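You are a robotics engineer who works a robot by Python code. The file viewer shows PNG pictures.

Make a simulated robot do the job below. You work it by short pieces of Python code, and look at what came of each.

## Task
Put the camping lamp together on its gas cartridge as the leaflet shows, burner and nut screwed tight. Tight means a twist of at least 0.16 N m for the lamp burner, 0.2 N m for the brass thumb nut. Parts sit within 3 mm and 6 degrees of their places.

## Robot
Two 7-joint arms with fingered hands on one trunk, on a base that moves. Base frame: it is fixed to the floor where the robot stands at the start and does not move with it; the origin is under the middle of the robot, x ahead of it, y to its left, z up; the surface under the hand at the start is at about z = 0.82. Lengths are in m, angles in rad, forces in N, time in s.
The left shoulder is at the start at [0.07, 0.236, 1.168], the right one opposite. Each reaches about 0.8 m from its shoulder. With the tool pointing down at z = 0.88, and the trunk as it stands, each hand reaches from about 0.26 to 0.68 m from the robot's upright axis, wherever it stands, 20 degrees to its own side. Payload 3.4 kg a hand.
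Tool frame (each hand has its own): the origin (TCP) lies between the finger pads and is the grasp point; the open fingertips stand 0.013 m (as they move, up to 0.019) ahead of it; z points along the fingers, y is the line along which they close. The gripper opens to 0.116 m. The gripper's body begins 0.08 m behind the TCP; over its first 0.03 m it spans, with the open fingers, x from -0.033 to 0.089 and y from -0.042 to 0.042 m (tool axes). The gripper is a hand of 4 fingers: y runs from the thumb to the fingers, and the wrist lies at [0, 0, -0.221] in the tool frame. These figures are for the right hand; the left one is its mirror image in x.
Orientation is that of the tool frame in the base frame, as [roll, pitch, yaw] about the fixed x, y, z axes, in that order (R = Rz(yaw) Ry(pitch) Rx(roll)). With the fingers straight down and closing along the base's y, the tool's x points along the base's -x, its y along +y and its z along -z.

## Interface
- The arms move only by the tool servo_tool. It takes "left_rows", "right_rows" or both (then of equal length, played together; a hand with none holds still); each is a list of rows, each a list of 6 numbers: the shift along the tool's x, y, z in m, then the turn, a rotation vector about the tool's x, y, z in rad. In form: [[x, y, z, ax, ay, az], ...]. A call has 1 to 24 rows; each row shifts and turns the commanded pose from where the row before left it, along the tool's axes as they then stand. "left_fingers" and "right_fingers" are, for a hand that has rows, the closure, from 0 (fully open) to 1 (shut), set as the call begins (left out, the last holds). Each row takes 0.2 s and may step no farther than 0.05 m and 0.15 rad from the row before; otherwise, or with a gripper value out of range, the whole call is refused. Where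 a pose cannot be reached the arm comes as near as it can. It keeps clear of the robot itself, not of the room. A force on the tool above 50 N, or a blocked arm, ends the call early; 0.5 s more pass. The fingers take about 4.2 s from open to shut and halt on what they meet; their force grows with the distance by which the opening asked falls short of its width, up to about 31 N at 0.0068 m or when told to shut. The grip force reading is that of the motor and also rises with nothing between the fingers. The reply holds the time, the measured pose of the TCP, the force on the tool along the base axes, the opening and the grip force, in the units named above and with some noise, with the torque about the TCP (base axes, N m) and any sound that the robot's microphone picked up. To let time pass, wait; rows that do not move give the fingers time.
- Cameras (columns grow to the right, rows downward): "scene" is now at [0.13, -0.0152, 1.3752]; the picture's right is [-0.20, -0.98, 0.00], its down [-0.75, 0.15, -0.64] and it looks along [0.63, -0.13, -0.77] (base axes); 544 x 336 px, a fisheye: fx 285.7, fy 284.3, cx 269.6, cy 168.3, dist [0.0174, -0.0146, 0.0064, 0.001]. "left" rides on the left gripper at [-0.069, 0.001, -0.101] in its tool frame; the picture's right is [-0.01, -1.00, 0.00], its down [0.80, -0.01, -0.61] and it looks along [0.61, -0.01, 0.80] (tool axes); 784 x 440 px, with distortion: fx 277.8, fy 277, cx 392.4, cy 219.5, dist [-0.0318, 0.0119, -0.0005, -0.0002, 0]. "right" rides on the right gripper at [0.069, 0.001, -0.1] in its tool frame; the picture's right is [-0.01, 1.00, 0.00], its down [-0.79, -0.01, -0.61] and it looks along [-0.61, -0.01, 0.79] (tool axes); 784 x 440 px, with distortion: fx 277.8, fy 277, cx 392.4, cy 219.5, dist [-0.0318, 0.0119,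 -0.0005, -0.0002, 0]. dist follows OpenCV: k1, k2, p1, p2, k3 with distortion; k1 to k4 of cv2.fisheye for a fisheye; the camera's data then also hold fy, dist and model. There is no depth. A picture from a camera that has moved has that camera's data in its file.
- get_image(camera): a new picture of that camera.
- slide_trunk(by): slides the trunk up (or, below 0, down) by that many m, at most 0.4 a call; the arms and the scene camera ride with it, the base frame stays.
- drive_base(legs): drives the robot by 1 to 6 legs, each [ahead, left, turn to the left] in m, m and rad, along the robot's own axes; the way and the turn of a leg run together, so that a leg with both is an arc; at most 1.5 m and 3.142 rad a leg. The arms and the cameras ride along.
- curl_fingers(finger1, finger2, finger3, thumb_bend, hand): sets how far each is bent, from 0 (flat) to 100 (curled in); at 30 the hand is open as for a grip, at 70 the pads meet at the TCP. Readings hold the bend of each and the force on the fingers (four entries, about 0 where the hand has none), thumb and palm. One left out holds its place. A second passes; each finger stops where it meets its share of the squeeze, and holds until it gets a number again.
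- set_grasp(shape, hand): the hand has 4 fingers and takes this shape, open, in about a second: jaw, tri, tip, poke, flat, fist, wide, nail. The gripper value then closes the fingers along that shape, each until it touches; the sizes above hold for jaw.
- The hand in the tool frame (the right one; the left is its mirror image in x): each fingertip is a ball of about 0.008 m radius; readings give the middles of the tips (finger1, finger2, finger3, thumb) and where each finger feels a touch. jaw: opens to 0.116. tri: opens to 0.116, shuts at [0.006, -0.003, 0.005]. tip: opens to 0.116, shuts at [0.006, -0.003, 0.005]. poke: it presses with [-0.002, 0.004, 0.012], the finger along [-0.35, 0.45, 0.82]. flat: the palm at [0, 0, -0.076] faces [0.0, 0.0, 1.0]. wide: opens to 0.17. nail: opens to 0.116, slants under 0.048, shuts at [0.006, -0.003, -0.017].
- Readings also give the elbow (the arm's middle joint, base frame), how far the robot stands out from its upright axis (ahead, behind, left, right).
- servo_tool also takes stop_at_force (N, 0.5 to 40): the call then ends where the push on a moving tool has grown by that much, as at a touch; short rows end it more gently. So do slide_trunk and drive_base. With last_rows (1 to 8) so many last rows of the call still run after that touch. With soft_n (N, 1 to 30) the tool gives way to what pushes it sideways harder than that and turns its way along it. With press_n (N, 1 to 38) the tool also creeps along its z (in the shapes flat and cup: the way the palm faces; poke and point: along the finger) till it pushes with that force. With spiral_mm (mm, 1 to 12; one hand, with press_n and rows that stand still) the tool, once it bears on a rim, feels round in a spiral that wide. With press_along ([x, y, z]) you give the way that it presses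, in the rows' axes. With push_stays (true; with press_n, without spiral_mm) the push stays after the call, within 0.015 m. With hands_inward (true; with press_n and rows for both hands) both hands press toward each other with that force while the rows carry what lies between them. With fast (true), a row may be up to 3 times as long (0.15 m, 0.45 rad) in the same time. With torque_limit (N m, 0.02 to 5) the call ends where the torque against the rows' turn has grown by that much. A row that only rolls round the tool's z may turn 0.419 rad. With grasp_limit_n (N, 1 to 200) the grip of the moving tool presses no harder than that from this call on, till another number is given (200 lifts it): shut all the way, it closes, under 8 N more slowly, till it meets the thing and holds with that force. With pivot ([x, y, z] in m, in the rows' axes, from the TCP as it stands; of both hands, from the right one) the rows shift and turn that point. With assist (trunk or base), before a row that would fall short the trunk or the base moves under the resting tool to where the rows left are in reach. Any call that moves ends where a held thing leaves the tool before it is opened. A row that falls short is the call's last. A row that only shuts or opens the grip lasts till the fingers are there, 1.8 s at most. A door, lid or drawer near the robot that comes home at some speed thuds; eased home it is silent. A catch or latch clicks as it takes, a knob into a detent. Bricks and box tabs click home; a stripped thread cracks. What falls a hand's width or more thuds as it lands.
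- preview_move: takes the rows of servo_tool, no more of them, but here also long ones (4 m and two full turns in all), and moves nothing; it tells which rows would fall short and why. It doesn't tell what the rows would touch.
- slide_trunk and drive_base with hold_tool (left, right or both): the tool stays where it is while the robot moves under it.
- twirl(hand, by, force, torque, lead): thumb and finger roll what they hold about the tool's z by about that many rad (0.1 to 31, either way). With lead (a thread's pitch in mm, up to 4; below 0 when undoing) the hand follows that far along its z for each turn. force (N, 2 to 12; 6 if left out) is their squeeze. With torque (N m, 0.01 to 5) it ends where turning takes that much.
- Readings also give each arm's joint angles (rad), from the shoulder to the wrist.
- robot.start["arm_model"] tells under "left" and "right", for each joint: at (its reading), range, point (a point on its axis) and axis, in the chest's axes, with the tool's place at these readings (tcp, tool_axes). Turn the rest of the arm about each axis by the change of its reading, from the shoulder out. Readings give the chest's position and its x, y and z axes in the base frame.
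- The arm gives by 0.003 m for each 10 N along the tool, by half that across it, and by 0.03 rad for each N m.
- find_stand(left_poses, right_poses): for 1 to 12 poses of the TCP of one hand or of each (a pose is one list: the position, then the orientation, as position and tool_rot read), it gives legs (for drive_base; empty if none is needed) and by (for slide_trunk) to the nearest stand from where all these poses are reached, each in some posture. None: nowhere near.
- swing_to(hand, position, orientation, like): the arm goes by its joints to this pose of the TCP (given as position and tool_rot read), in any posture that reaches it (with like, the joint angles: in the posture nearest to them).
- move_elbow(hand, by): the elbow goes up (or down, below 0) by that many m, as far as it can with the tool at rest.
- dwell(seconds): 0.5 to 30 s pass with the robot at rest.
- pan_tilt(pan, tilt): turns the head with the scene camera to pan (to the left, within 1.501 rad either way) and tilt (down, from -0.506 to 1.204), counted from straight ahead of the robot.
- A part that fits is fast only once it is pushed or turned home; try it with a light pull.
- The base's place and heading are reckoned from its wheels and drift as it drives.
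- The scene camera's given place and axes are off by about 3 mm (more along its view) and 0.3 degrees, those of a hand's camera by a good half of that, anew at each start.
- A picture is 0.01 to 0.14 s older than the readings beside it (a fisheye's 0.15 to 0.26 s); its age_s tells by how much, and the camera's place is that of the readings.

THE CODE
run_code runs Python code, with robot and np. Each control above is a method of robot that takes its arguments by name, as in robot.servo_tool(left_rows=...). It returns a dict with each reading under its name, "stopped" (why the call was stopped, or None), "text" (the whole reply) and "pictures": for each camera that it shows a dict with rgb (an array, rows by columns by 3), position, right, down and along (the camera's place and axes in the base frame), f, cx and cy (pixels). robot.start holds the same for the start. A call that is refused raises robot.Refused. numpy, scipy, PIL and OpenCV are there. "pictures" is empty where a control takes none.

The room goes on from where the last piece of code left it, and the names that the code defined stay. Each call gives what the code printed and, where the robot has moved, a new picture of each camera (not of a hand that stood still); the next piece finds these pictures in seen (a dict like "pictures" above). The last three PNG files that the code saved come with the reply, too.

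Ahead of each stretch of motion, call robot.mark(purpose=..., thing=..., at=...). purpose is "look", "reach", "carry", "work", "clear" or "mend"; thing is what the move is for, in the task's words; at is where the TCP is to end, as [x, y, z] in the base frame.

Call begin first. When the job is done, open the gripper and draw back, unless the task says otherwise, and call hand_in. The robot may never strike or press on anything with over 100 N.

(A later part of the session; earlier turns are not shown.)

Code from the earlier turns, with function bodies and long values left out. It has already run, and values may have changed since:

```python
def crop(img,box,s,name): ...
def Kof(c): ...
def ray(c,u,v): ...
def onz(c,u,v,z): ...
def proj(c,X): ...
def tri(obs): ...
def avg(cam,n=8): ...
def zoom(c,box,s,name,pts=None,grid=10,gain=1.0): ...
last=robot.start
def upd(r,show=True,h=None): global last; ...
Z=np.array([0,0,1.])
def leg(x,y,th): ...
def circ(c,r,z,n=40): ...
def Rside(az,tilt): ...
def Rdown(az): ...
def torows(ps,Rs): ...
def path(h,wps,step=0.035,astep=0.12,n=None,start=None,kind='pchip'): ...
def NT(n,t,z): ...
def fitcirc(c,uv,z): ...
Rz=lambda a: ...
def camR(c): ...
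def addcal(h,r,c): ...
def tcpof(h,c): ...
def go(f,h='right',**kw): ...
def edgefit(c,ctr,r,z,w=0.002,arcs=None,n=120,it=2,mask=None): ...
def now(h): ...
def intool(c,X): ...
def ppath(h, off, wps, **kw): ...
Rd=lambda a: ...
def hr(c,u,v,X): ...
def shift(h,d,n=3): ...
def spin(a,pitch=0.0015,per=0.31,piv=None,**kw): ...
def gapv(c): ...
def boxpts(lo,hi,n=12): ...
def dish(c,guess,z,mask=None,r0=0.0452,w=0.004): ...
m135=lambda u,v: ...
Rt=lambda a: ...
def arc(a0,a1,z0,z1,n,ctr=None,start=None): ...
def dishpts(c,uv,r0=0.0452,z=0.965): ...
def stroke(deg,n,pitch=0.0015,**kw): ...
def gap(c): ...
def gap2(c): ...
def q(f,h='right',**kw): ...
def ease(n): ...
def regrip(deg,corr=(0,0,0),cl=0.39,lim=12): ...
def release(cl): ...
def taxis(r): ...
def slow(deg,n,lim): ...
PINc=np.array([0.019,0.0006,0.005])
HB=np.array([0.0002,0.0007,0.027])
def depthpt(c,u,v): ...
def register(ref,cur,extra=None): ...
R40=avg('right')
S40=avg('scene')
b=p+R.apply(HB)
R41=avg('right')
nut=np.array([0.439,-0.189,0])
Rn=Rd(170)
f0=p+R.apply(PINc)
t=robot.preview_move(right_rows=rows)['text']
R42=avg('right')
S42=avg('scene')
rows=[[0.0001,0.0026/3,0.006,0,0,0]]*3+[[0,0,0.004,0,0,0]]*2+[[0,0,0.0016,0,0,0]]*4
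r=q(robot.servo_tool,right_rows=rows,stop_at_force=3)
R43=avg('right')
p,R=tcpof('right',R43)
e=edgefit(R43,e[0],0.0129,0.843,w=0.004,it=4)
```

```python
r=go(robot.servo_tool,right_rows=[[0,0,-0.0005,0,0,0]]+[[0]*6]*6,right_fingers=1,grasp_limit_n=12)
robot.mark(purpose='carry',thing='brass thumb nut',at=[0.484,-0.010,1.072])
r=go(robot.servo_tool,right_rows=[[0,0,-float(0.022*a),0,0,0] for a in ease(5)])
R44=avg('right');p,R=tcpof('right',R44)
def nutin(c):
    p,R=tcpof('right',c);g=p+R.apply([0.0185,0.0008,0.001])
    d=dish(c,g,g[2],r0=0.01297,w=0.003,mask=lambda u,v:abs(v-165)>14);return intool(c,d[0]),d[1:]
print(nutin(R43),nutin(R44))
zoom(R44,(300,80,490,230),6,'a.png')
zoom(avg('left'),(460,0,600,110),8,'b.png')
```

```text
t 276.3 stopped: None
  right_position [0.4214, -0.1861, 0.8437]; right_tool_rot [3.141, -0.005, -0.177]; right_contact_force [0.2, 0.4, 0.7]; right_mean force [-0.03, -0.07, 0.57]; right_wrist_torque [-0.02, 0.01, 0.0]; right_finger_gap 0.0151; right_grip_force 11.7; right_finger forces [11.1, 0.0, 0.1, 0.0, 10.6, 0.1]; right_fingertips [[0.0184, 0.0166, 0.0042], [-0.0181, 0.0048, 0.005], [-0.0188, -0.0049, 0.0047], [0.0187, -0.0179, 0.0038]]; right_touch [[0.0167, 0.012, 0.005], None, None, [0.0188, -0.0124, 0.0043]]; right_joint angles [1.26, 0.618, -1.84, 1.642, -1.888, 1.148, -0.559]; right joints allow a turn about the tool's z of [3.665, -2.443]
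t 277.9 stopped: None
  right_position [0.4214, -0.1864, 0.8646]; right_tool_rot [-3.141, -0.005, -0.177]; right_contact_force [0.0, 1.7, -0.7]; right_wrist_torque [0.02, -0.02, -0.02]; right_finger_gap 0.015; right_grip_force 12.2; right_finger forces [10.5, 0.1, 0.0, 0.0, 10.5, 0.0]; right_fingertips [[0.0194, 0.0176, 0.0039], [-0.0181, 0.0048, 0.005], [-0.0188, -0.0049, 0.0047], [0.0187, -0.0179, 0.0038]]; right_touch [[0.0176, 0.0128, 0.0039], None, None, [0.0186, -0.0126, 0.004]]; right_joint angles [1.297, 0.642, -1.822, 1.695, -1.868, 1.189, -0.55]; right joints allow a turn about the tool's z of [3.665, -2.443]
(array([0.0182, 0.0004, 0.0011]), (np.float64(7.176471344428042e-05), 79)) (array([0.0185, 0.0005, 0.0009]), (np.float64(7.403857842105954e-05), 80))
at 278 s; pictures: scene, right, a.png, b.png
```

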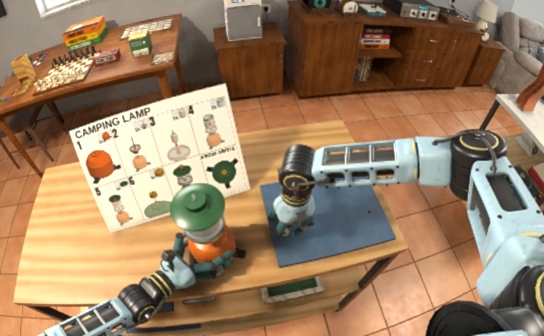

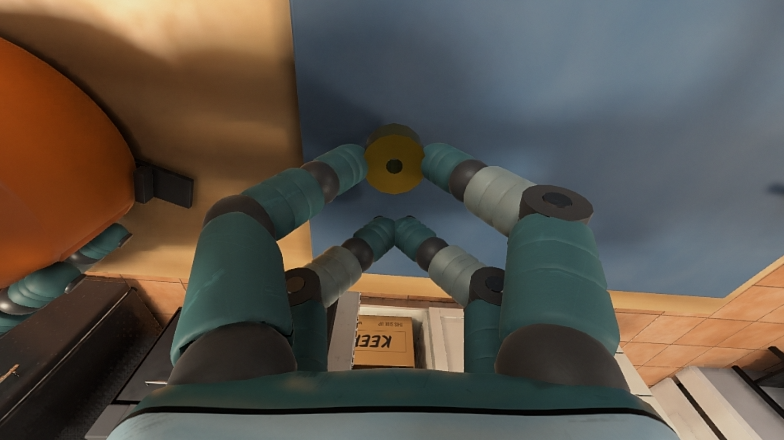

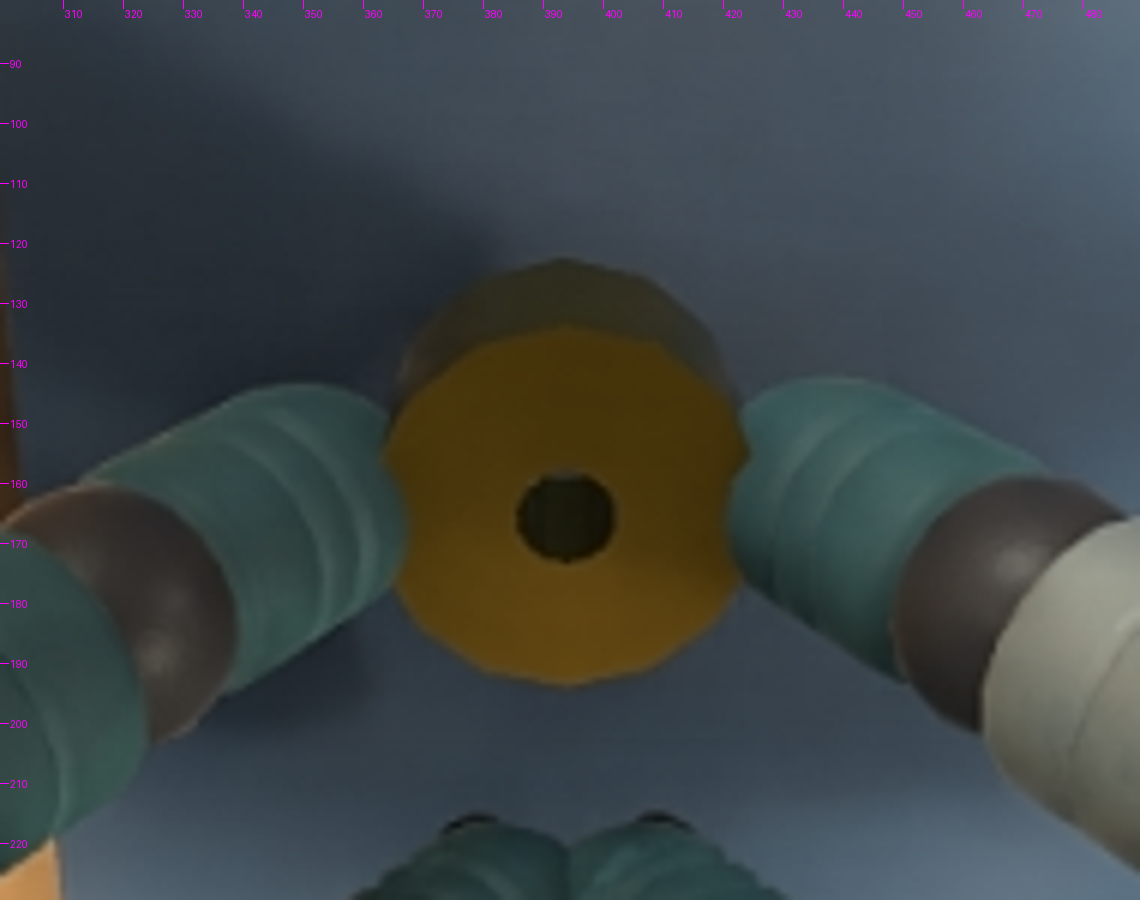

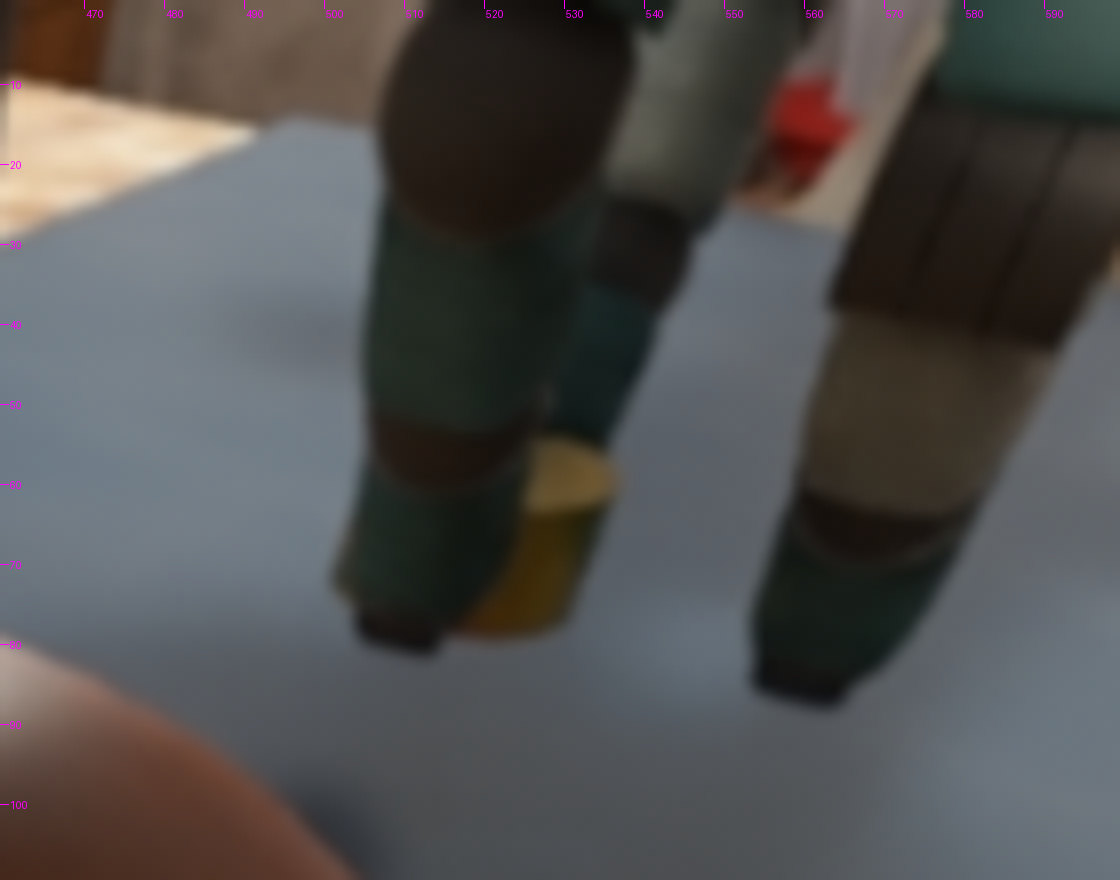

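```python
NB=np.array([0.0185,0.0005,0.0155]);ax=np.array([0.471,0.003,0])
rows=ppath('right',NB,[([0.441,-0.183,0.99],Rd(225)),([0.455,-0.11,1.105],Rd(275)),(ax+1.113*Z,Rd(312))],step=0.03,astep=0.135);print(len(rows));print(path.pts)
t=robot.preview_move(right_rows=rows)['text'];print(t);assert t.startswith('every')
r=go(robot.servo_tool,right_rows=rows+[[0]*6]*min(2,24-len(rows)))
R45=avg('right');S45=avg('scene');p,R=tcpof('right',R45);b=p+R.apply(NB);print(b,nutin(R45))
zoom(R45,(300,10,490,210),6,'a.png',proj(R45,np.vstack([circ(b,0.021,1.053),[b[0],b[1],1.064]])))
```

```text
21
[[ 0.4377 -0.1915  0.8488]
 [ 0.4378 -0.1915  0.8567]
 [ 0.4379 -0.1913  0.8724]
 [ 0.4381 -0.1907  0.8917]
 [ 0.4384 -0.1898  0.9107]
 [ 0.4389 -0.1887  0.9295]
 [ 0.4395 -0.1872  0.948 ]
 [ 0.4401 -0.1856  0.9663]
 [ 0.4408 -0.1837  0.9843]
 [ 0.4416 -0.1807  1.0027]
 [ 0.443  -0.1745  1.0235]
 [ 0.4449 -0.1655  1.045 ]
 [ 0.4471 -0.1541  1.0655]
 [ 0.4495 -0.141   1.0834]
 [ 0.4521 -0.1269  1.097 ]
 [ 0.4546 -0.1122  1.1045]
 [ 0.4573 -0.096   1.1072]
 [ 0.4602 -0.0764  1.1095]
 [ 0.4633 -0.0538  1.1113]
 [ 0.4667 -0.029   1.1125]
 [ 0.4696 -0.0079  1.1129]
 [ 0.471   0.003   1.113 ]]
every row is in reach
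right fingertips at the last pose, as now bent (base frame): [[0.486, 0.016, 1.126], [0.502, -0.021, 1.126], [0.494, -0.027, 1.126], [0.459, -0.008, 1.126]]
t 284.1 stopped: None
  right_position [0.4857, -0.0087, 1.1302]; right_tool_rot [3.141, -0.008, 2.302]; right_contact_force [0.5, -0.5, 0.6]; right_mean force [-0.1, 0.17, -0.29]; right_wrist_torque [-0.01, 0.0, 0.0]; right_finger_gap 0.0151; right_grip_force 11.5; right_finger forces [11.3, 0.0, 0.0, 0.1, 11.4, 0.1]; right_fingertips [[0.0198, 0.017, 0.004], [-0.0181, 0.0048, 0.005], [-0.0188, -0.0049, 0.0047], [0.0187, -0.0179, 0.0038]]; right_touch [[0.0183, 0.0119, 0.0041], None, None, [0.0194, -0.0112, 0.004]]; right_joint angles [1.719, 0.091, -1.513, 1.379, -1.433, 1.663, -2.866]; right joints allow a turn about the tool's z of [6.283, 0.0]
[0.4729 0.0031 1.1147] (array([0.0187, 0.0003, 0.0005]), (np.float64(9.60263702211965e-05), 76))
at 284 s; pictures: scene, right, a.png
```

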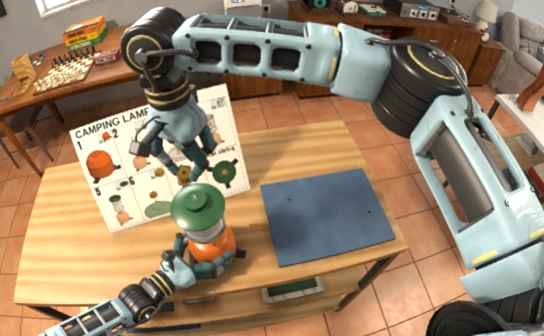

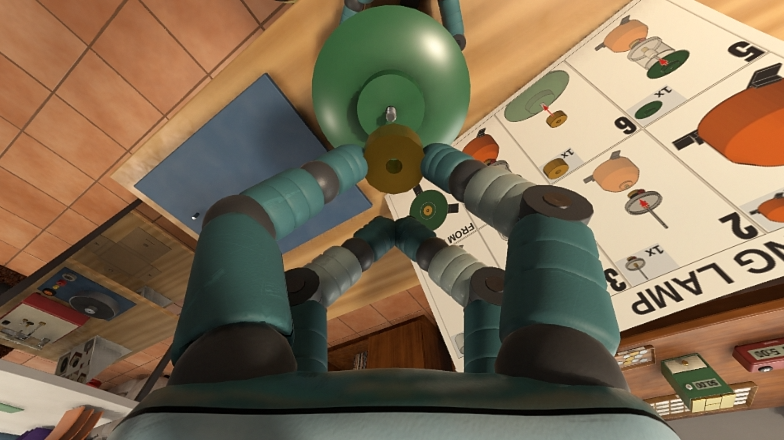

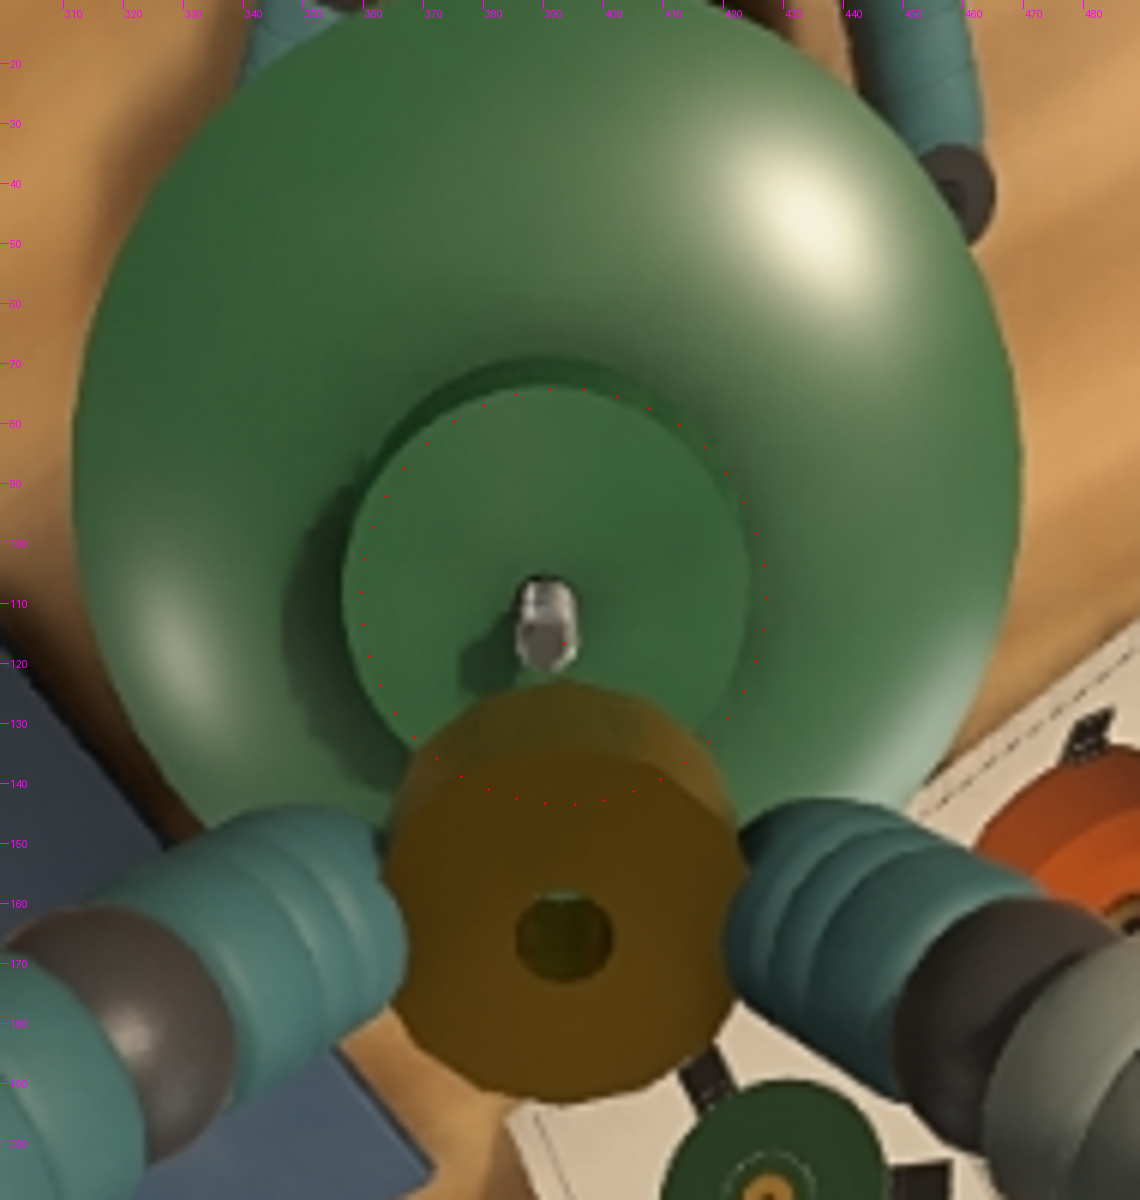

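```python
tip=onz(R45,390.2,117.3,1.0638)
def hoodfit(c,g):
    a=edgefit(c,g,0.0555,1.028,w=0.003,it=3,mask=lambda u,v:v<135);k=edgefit(c,a[0],0.021,1.053,w=0.0015,it=2,mask=lambda u,v:v<120);return a,k
a,k=hoodfit(R45,tip);print(tip,a,k)
rows=ppath('right',NB,[(tip+0.02*Z,Rd(312)),(tip+0.004*Z,Rd(312))],step=0.009)
r=q(robot.servo_tool,right_rows=rows+[[0]*6]*2)
R46=avg('right');p,R=tcpof('right',R46);b=p+R.apply(NB);a2,k2=hoodfit(R46,tip);print(b,a2,k2)
hc=R46['position']+(a2[0]-R46['position'])*a[1]/a2[1];print('tip in tool',intool(R46,hc+tip-a[0]),NB)
zoom(R46,(280,10,510,210),5,'a.png',proj(R46,np.vstack([circ(b,0.021,1.053),circ(b,0.0555,1.028,80)])))
```

```text
[0.4717 0.0015 1.0638] (array([0.4719, 0.0013, 1.028 ]), np.float64(0.05476403036016131), np.float64(6.41293073209287e-05), 75) (array([0.4713, 0.002 , 1.053 ]), np.float64(0.020966587955296948), np.float64(5.897890164997463e-05), 67)
t 286.7 None | p [0.4848, -0.012, 1.083] F [0.01, -0.05, -0.31] T [-0.01, -0.04, -0.01] gap 0.0151 ff [11.3, 0.0, 0.0, 0.1, 11.2, 0.0] 
[ 0.4734 -0.0001  1.0676] (array([0.4727, 0.002 , 1.028 ]), np.float64(0.05485405939978603), np.float64(6.795869187368325e-05), 52) (array([0.4717, 0.0029, 1.053 ]), np.float64(0.02077962662846333), np.float64(4.569374398420353e-05), 44)
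tip in tool [0.0209 0.0013 0.019 ] [0.0185 0.0005 0.0155]
at 287 s; pictures: scene, right, a.png
```

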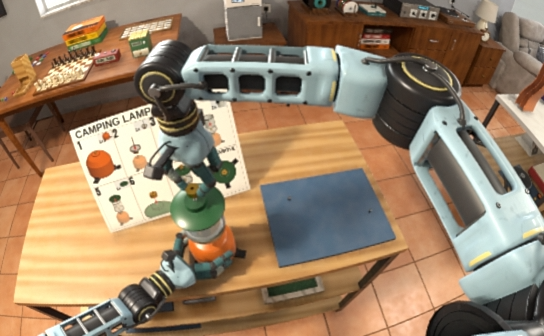

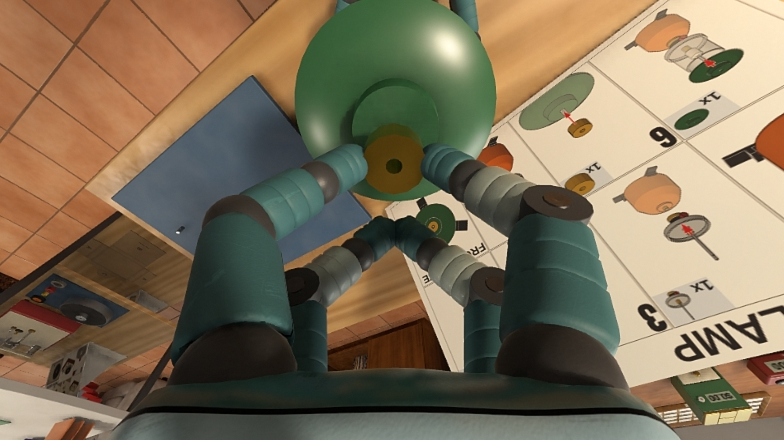

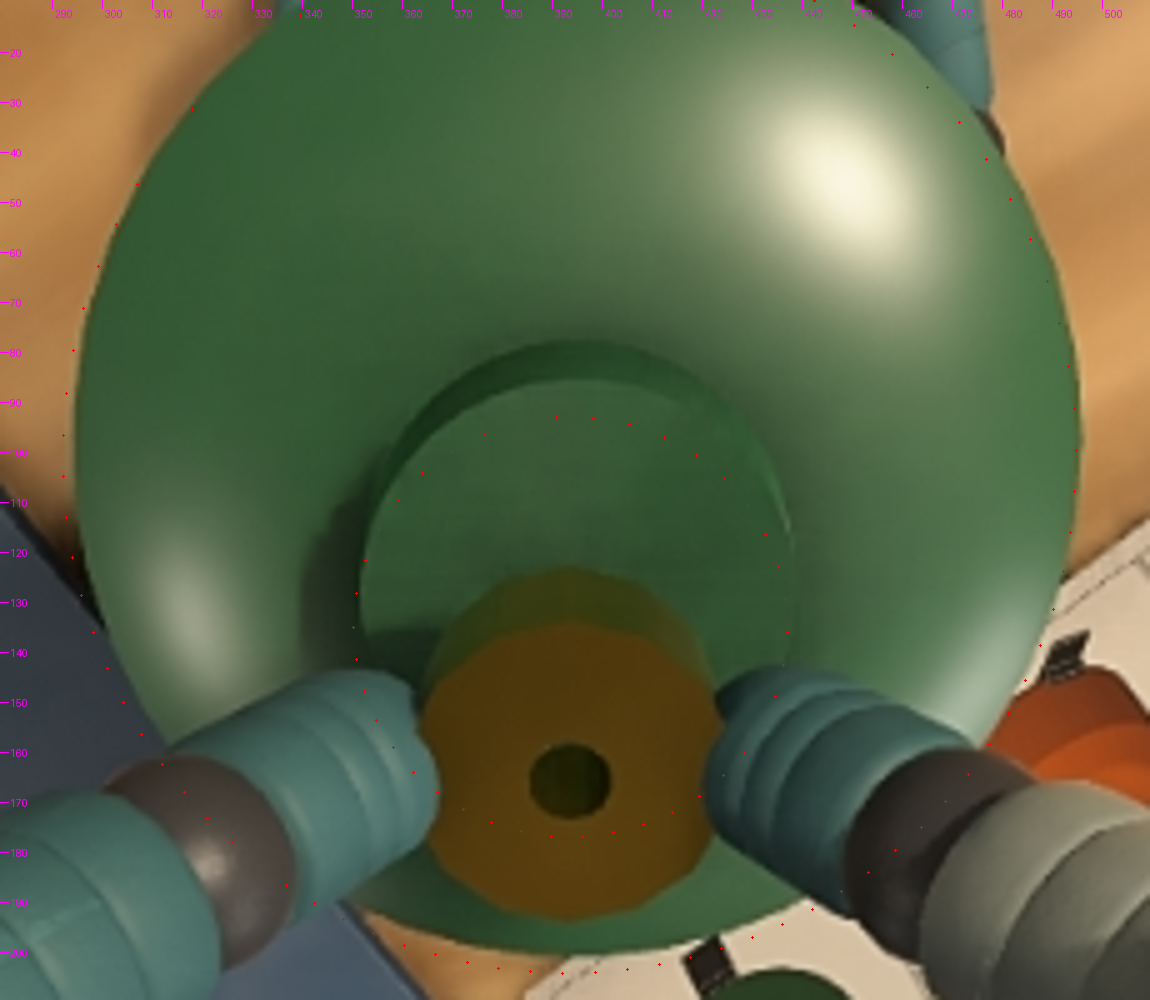

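```python
def tipin(c):
    a2,k2=hoodfit(c,tip);hc=c['position']+(a2[0]-c['position'])*a[1]/a2[1];return intool(c,hc+tip-a[0])
r=q(robot.servo_tool,right_rows=[[0.0011,0.00045,0.0005,0,0,0]]*2+[[0,0,0.001,0,0,0]]*13,stop_at_force=2.5)
R47=avg('right');print('tip in tool',tipin(R47),'nut',nutin(R47))
zoom(R47,(300,60,490,210),6,'a.png');zoom(avg('scene'),(160,160,230,240),10,'b.png')
```

```text
t 290.5 None | p [0.4839, -0.0099, 1.0695] F [0.5, -1.4, -0.5] T [0.0, 0.04, -0.01] gap 0.0152 ff [11.0, 0.0, 0.0, 0.1, 11.5, 0.0] 
tip in tool [0.0183 0.     0.0043] nut (array([ 0.019 ,  0.0003, -0.0006]), (np.float64(8.166174258786643e-05), 80))
at 291 s; pictures: scene, right, a.png, b.png
```

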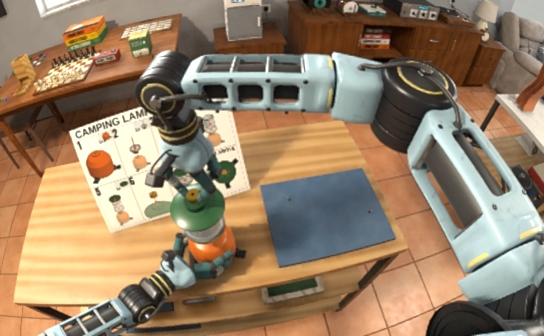

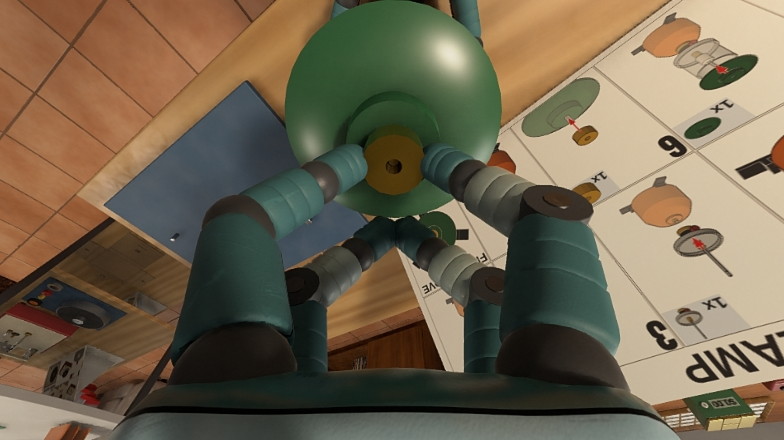

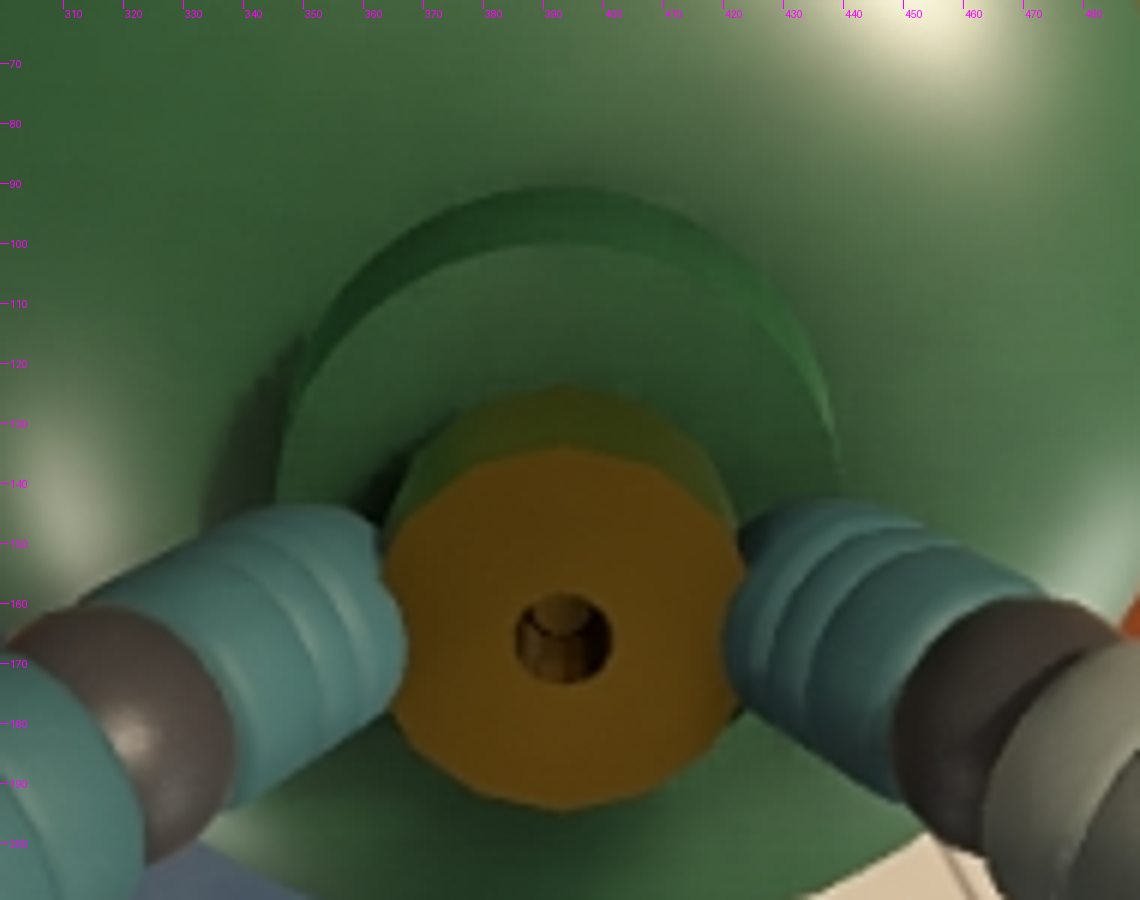

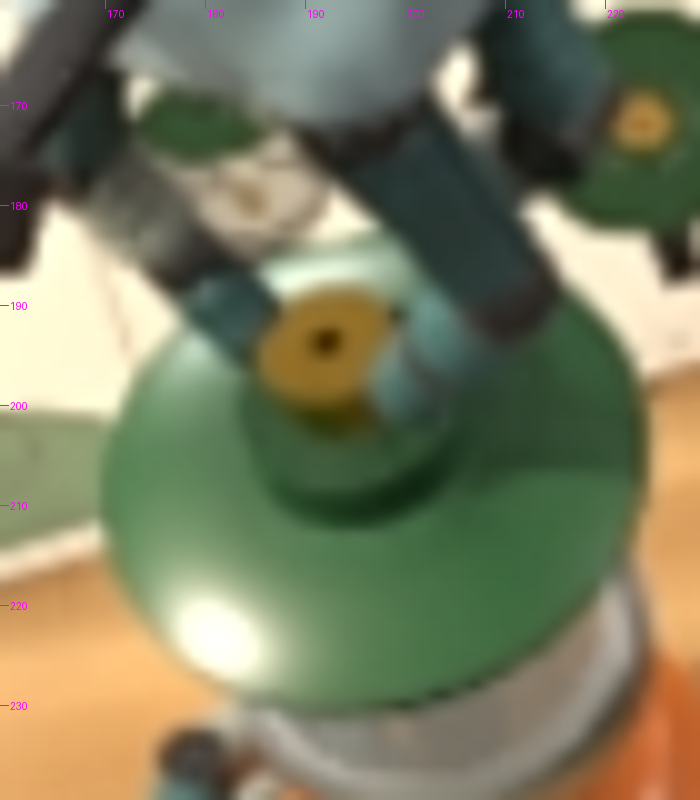

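```python
robot.mark(purpose='work',thing='brass thumb nut',at=[0.49,0.003,1.067])
PIV=[0.019,0,0.005]
def nturn(deg,n,ez=True,pitch=0.001,**kw):
    w=(ease(n) if ez else np.ones(n)/n)*np.radians(deg)
    r=q(robot.servo_tool,right_rows=[[0,0,float(pitch*x/2/np.pi),0,0,float(x)] for x in w],pivot=PIV,**kw)
    print('   az',round(np.degrees(r['right_tool_rot'][2])+180,1),'j7',r['right_joint angles'][6],'T axis',taxis(r),'touch',r.get('right_touch'),'left',r['left_position'],r['left_wrist_torque']);return r
r=nturn(160,22,pitch=0,press_n=2,torque_limit=0.2,grasp_limit_n=18)
R48=avg('right');print('tip in tool',tipin(R48),'nut',nutin(R48))
zoom(np.hstack([c['rgb'][80:205,335:455] for c in (R47,R48)]),(0,0,240,125),7,'a.png',gain=1.4)
```

```text
t 295.6 None | p [0.4546, 0.013, 1.0675] F [0.6, -3.0, -0.7] T [0.0, -0.05, 0.0] gap 0.0141 ff [17.5, 0.0, 0.1, 0.0, 16.2, 0.0] 
   az 152.2 j7 0.058 T axis 0.043 touch [[0.0181, 0.0125, 0.0043], None, None, [0.0185, -0.0121, 0.0045]] left [0.4692, 0.0095, 0.8624] [0.03, 0.03, -0.02]
tip in tool [0.018  0.0003 0.0025] nut (array([0.0188, 0.0003, 0.0005]), (np.float64(0.00010570801865463549), 80))
at 296 s; pictures: scene, right, a.png
```

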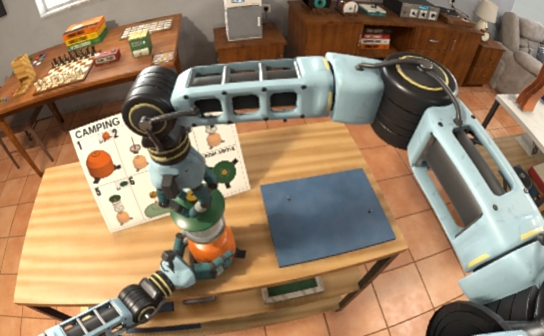

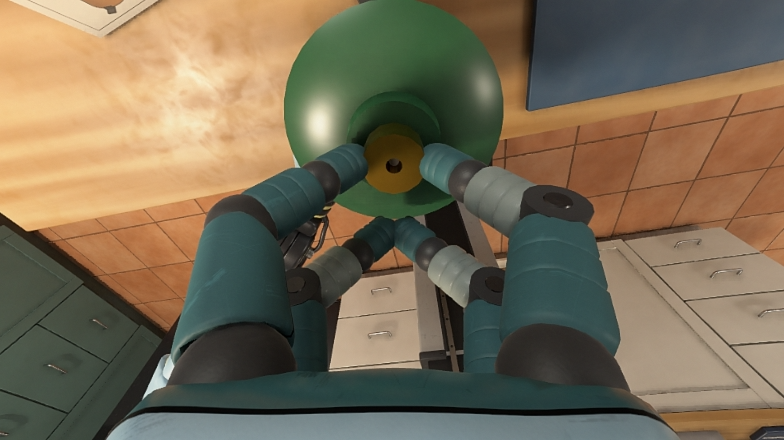

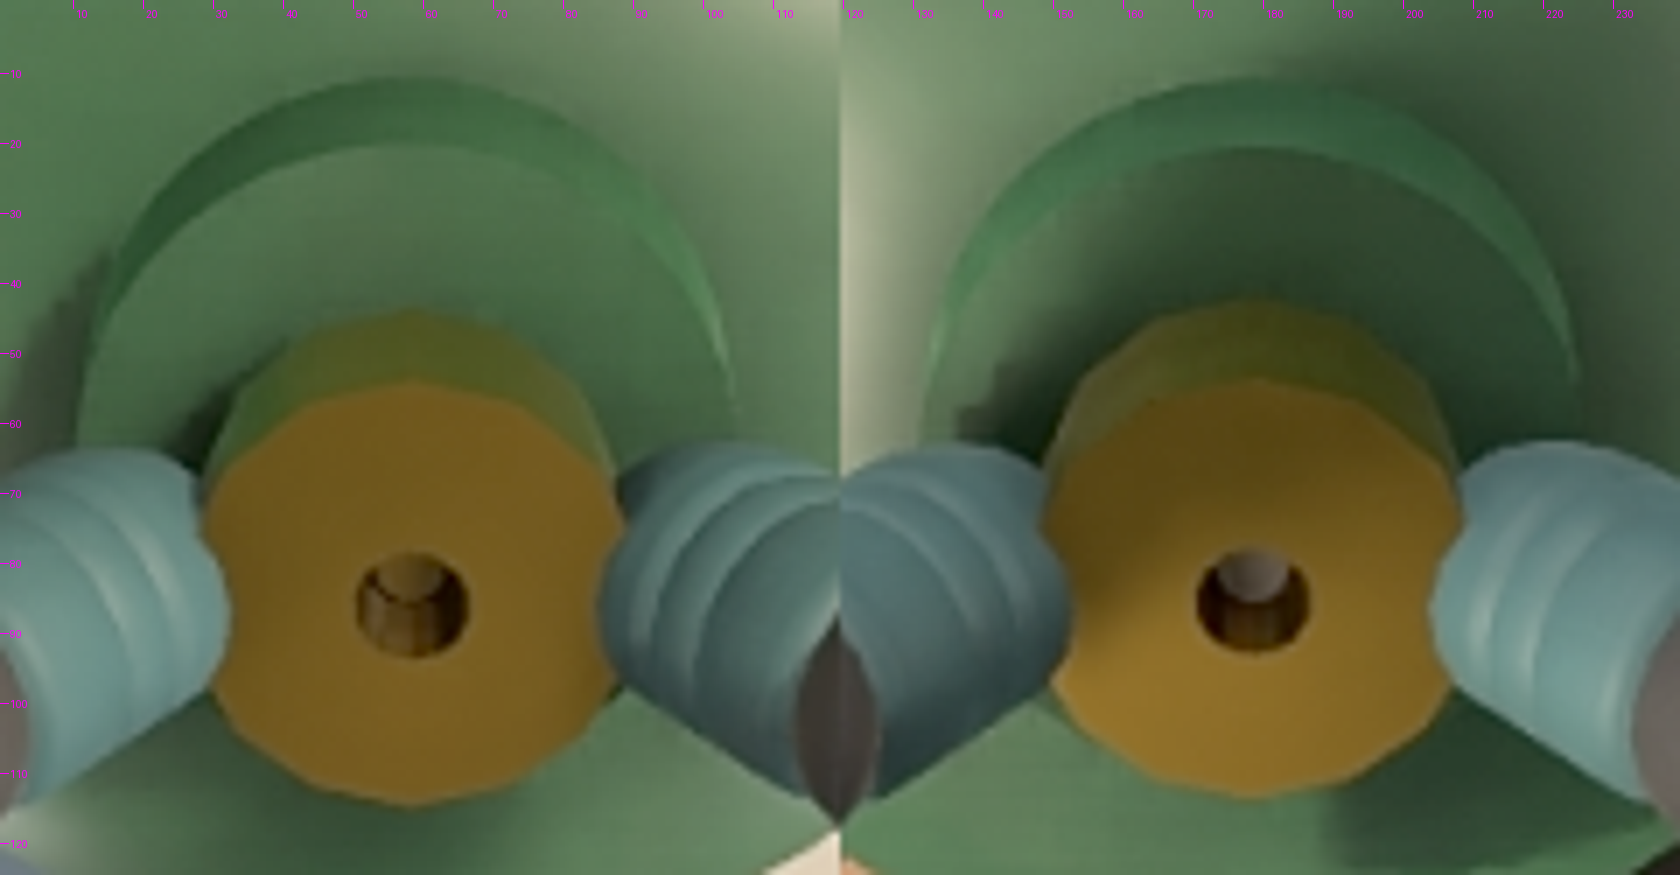

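```python
r=nturn(165,22,torque_limit=0.2)
R49=avg('right');print('tip in tool',tipin(R49),'nut',nutin(R49))
def ngap(c,vc,vn,vt):
    # rows of crown edge, nut's lower edge and nut's upper edge on the camera side
    p,R=tcpof('right',c);o=R.inv().apply(c['position']-p);sl=[(lambda d:d[0]/d[2])(R.inv().apply(ray(c,393.5,v)[1])) for v in (vc,vn,vt)]
    x=o[0]+sl[2]*(0.0006-o[2]);return dict(nut_h=(x-o[0])/sl[1]+o[2]-0.0006,crown=(x+0.0079-o[0])/sl[0]+o[2]-0.0006)
print(ngap(R47,100,123.5,134),ngap(R48,100.3,122.2,133.5))
zoom(np.hstack([c['rgb'][80:205,335:455] for c in (R48,R49)]),(0,0,240,125),7,'a.png',gain=1.4)
```

```text
t 300.6 None | p [0.4896, 0.0016, 1.0669] F [0.5, 0.2, -0.4] T [-0.03, 0.01, 0.04] gap 0.0141 ff [15.8, 0.0, 0.0, 0.1, 16.8, 0.0] 
   az 347.2 j7 2.798 T axis 0.044 touch [[0.0187, 0.0127, 0.0047], None, None, [0.0193, -0.0127, 0.0041]] left [0.4694, 0.0097, 0.8623] [0.04, 0.15, -0.02]
tip in tool [0.0187 0.0004 0.0022] nut (array([0.0185, 0.0001, 0.0008]), (np.float64(7.272406074437712e-05), 81))
{'nut_h': np.float64(0.011943289202826616), 'crown': np.float64(0.016982601349722116)} {'nut_h': np.float64(0.012988760353138677), 'crown': np.float64(0.015746885610604614)}
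at 301 s; pictures: scene, right, a.png
```

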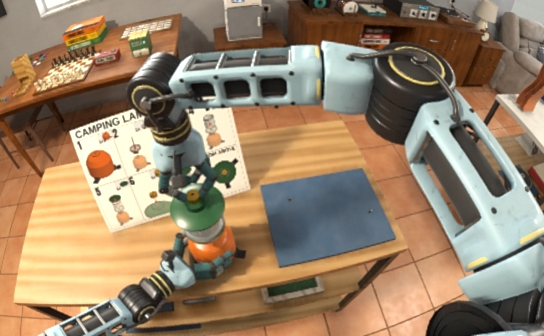

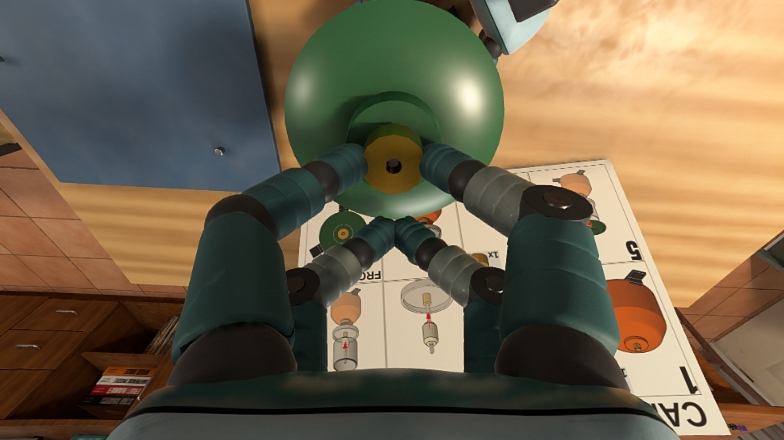

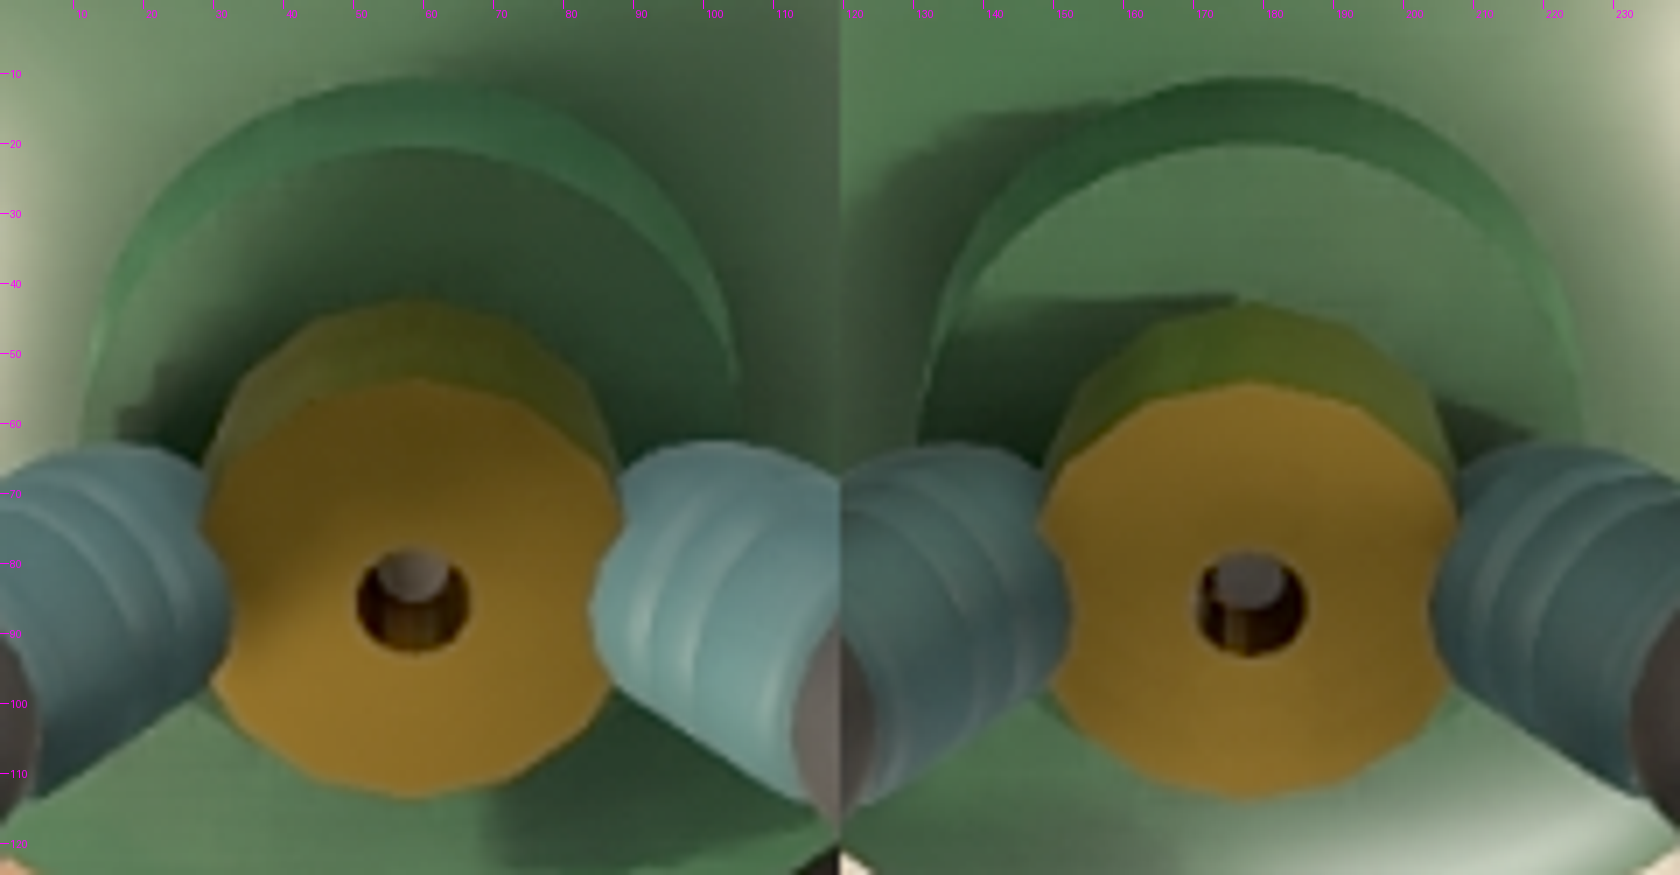

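```python
def nregrip(deg,lim=18):
    r=q(robot.servo_tool,right_rows=[[0]*6]*3,right_fingers=0.69)
    for i in range(5):
        if max(r['right_finger forces'])<0.6: break
        r=q(robot.dwell,seconds=0.5)
    assert max(r['right_finger forces'])<0.6
    n=min(24,int(deg/15)+3)
    r=q(robot.servo_tool,right_rows=[[0,0,0,0,0,-float(x)] for x in ease(n)*np.radians(deg)],pivot=PIV,fast=True);assert not r['stopped']
    c=avg('right',4);nregrip.c=c;n_=nutin(c);t_=tipin(c);print('nut',n_,'tip',t_)
    p,R=tcpof('right',c);e=edgefit(c,p+R.apply(n_[0]),0.01297,(p+R.apply([0.019,0,0.0007]))[2],w=0.002);n0=intool(c,e[0]);print(n0,e[1])
    d=n0-[0.0186,0.0003,0.0007];assert np.linalg.norm(d[:2])<0.005
    first=[[float(d[0]),float(d[1]),0,0,0,0]] if np.linalg.norm(d[:2])>0.0012 else []
    r=q(robot.servo_tool,right_rows=first+[[0]*6]*6,right_fingers=1,grasp_limit_n=lim);print(r.get('right_touch'))
    assert min(r['right_finger forces'][0],r['right_finger forces'][4])>5
nregrip(325)
r=nturn(160,22,torque_limit=0.2)
R50=avg('right');print('tip in tool',tipin(R50),'nut',nutin(R50))
zoom(np.hstack([c['rgb'][80:205,335:455] for c in (nregrip.c,R50)]),(0,0,240,125),7,'a.png',gain=1.4)
```

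```text
t 302.5 None | p [0.4894, 0.0018, 1.0673] F [0.26, -0.26, -0.01] T [-0.01, -0.02, 0.0] gap 0.0371 ff [0.0, 0.1, 0.0, 0.0, 0.0, 0.1] 
t 307.9 None | p [0.4845, -0.0101, 1.0675] F [-0.3, 0.4, -0.4] T [0.03, 0.04, -0.04] gap 0.0371 ff [0.1, 0.1, 0.0, 0.0, 0.0, 0.0] 
nut (array([0.0183, 0.0005, 0.0002]), (np.float64(8.047611718450982e-05), 78)) tip [0.0186 0.0004 0.0018]
[0.0181 0.0005 0.0007] 0.013035722417724126
t 311.8 None | p [0.4845, -0.01, 1.0671] F [0.02, 0.05, -0.01] T [-0.04, 0.01, -0.03] gap 0.0137 ff [16.4, 0.0, 0.0, 0.0, 16.3, 0.0] 
[[0.0197, 0.0113, 0.0042], None, None, [0.0191, -0.0117, 0.0044]]
t 316.8 None | p [0.4533, 0.013, 1.0664] F [1.1, -1.5, -0.4] T [0.0, 0.06, 0.0] gap 0.0137 ff [16.6, 0.0, 0.0, 0.0, 15.8, 0.0] 
   az 152.3 j7 0.059 T axis 0.016 touch [[0.0191, 0.0116, 0.0039], None, None, [0.0193, -0.0116, 0.0041]] left [0.4693, 0.0097, 0.8626] [0.01, -0.04, -0.01]
tip in tool [0.0177 0.0005 0.0012] nut (array([0.0183, 0.0006, 0.0004]), (np.float64(7.177409015981205e-05), 80))
at 317 s; pictures: scene, right, a.png
```

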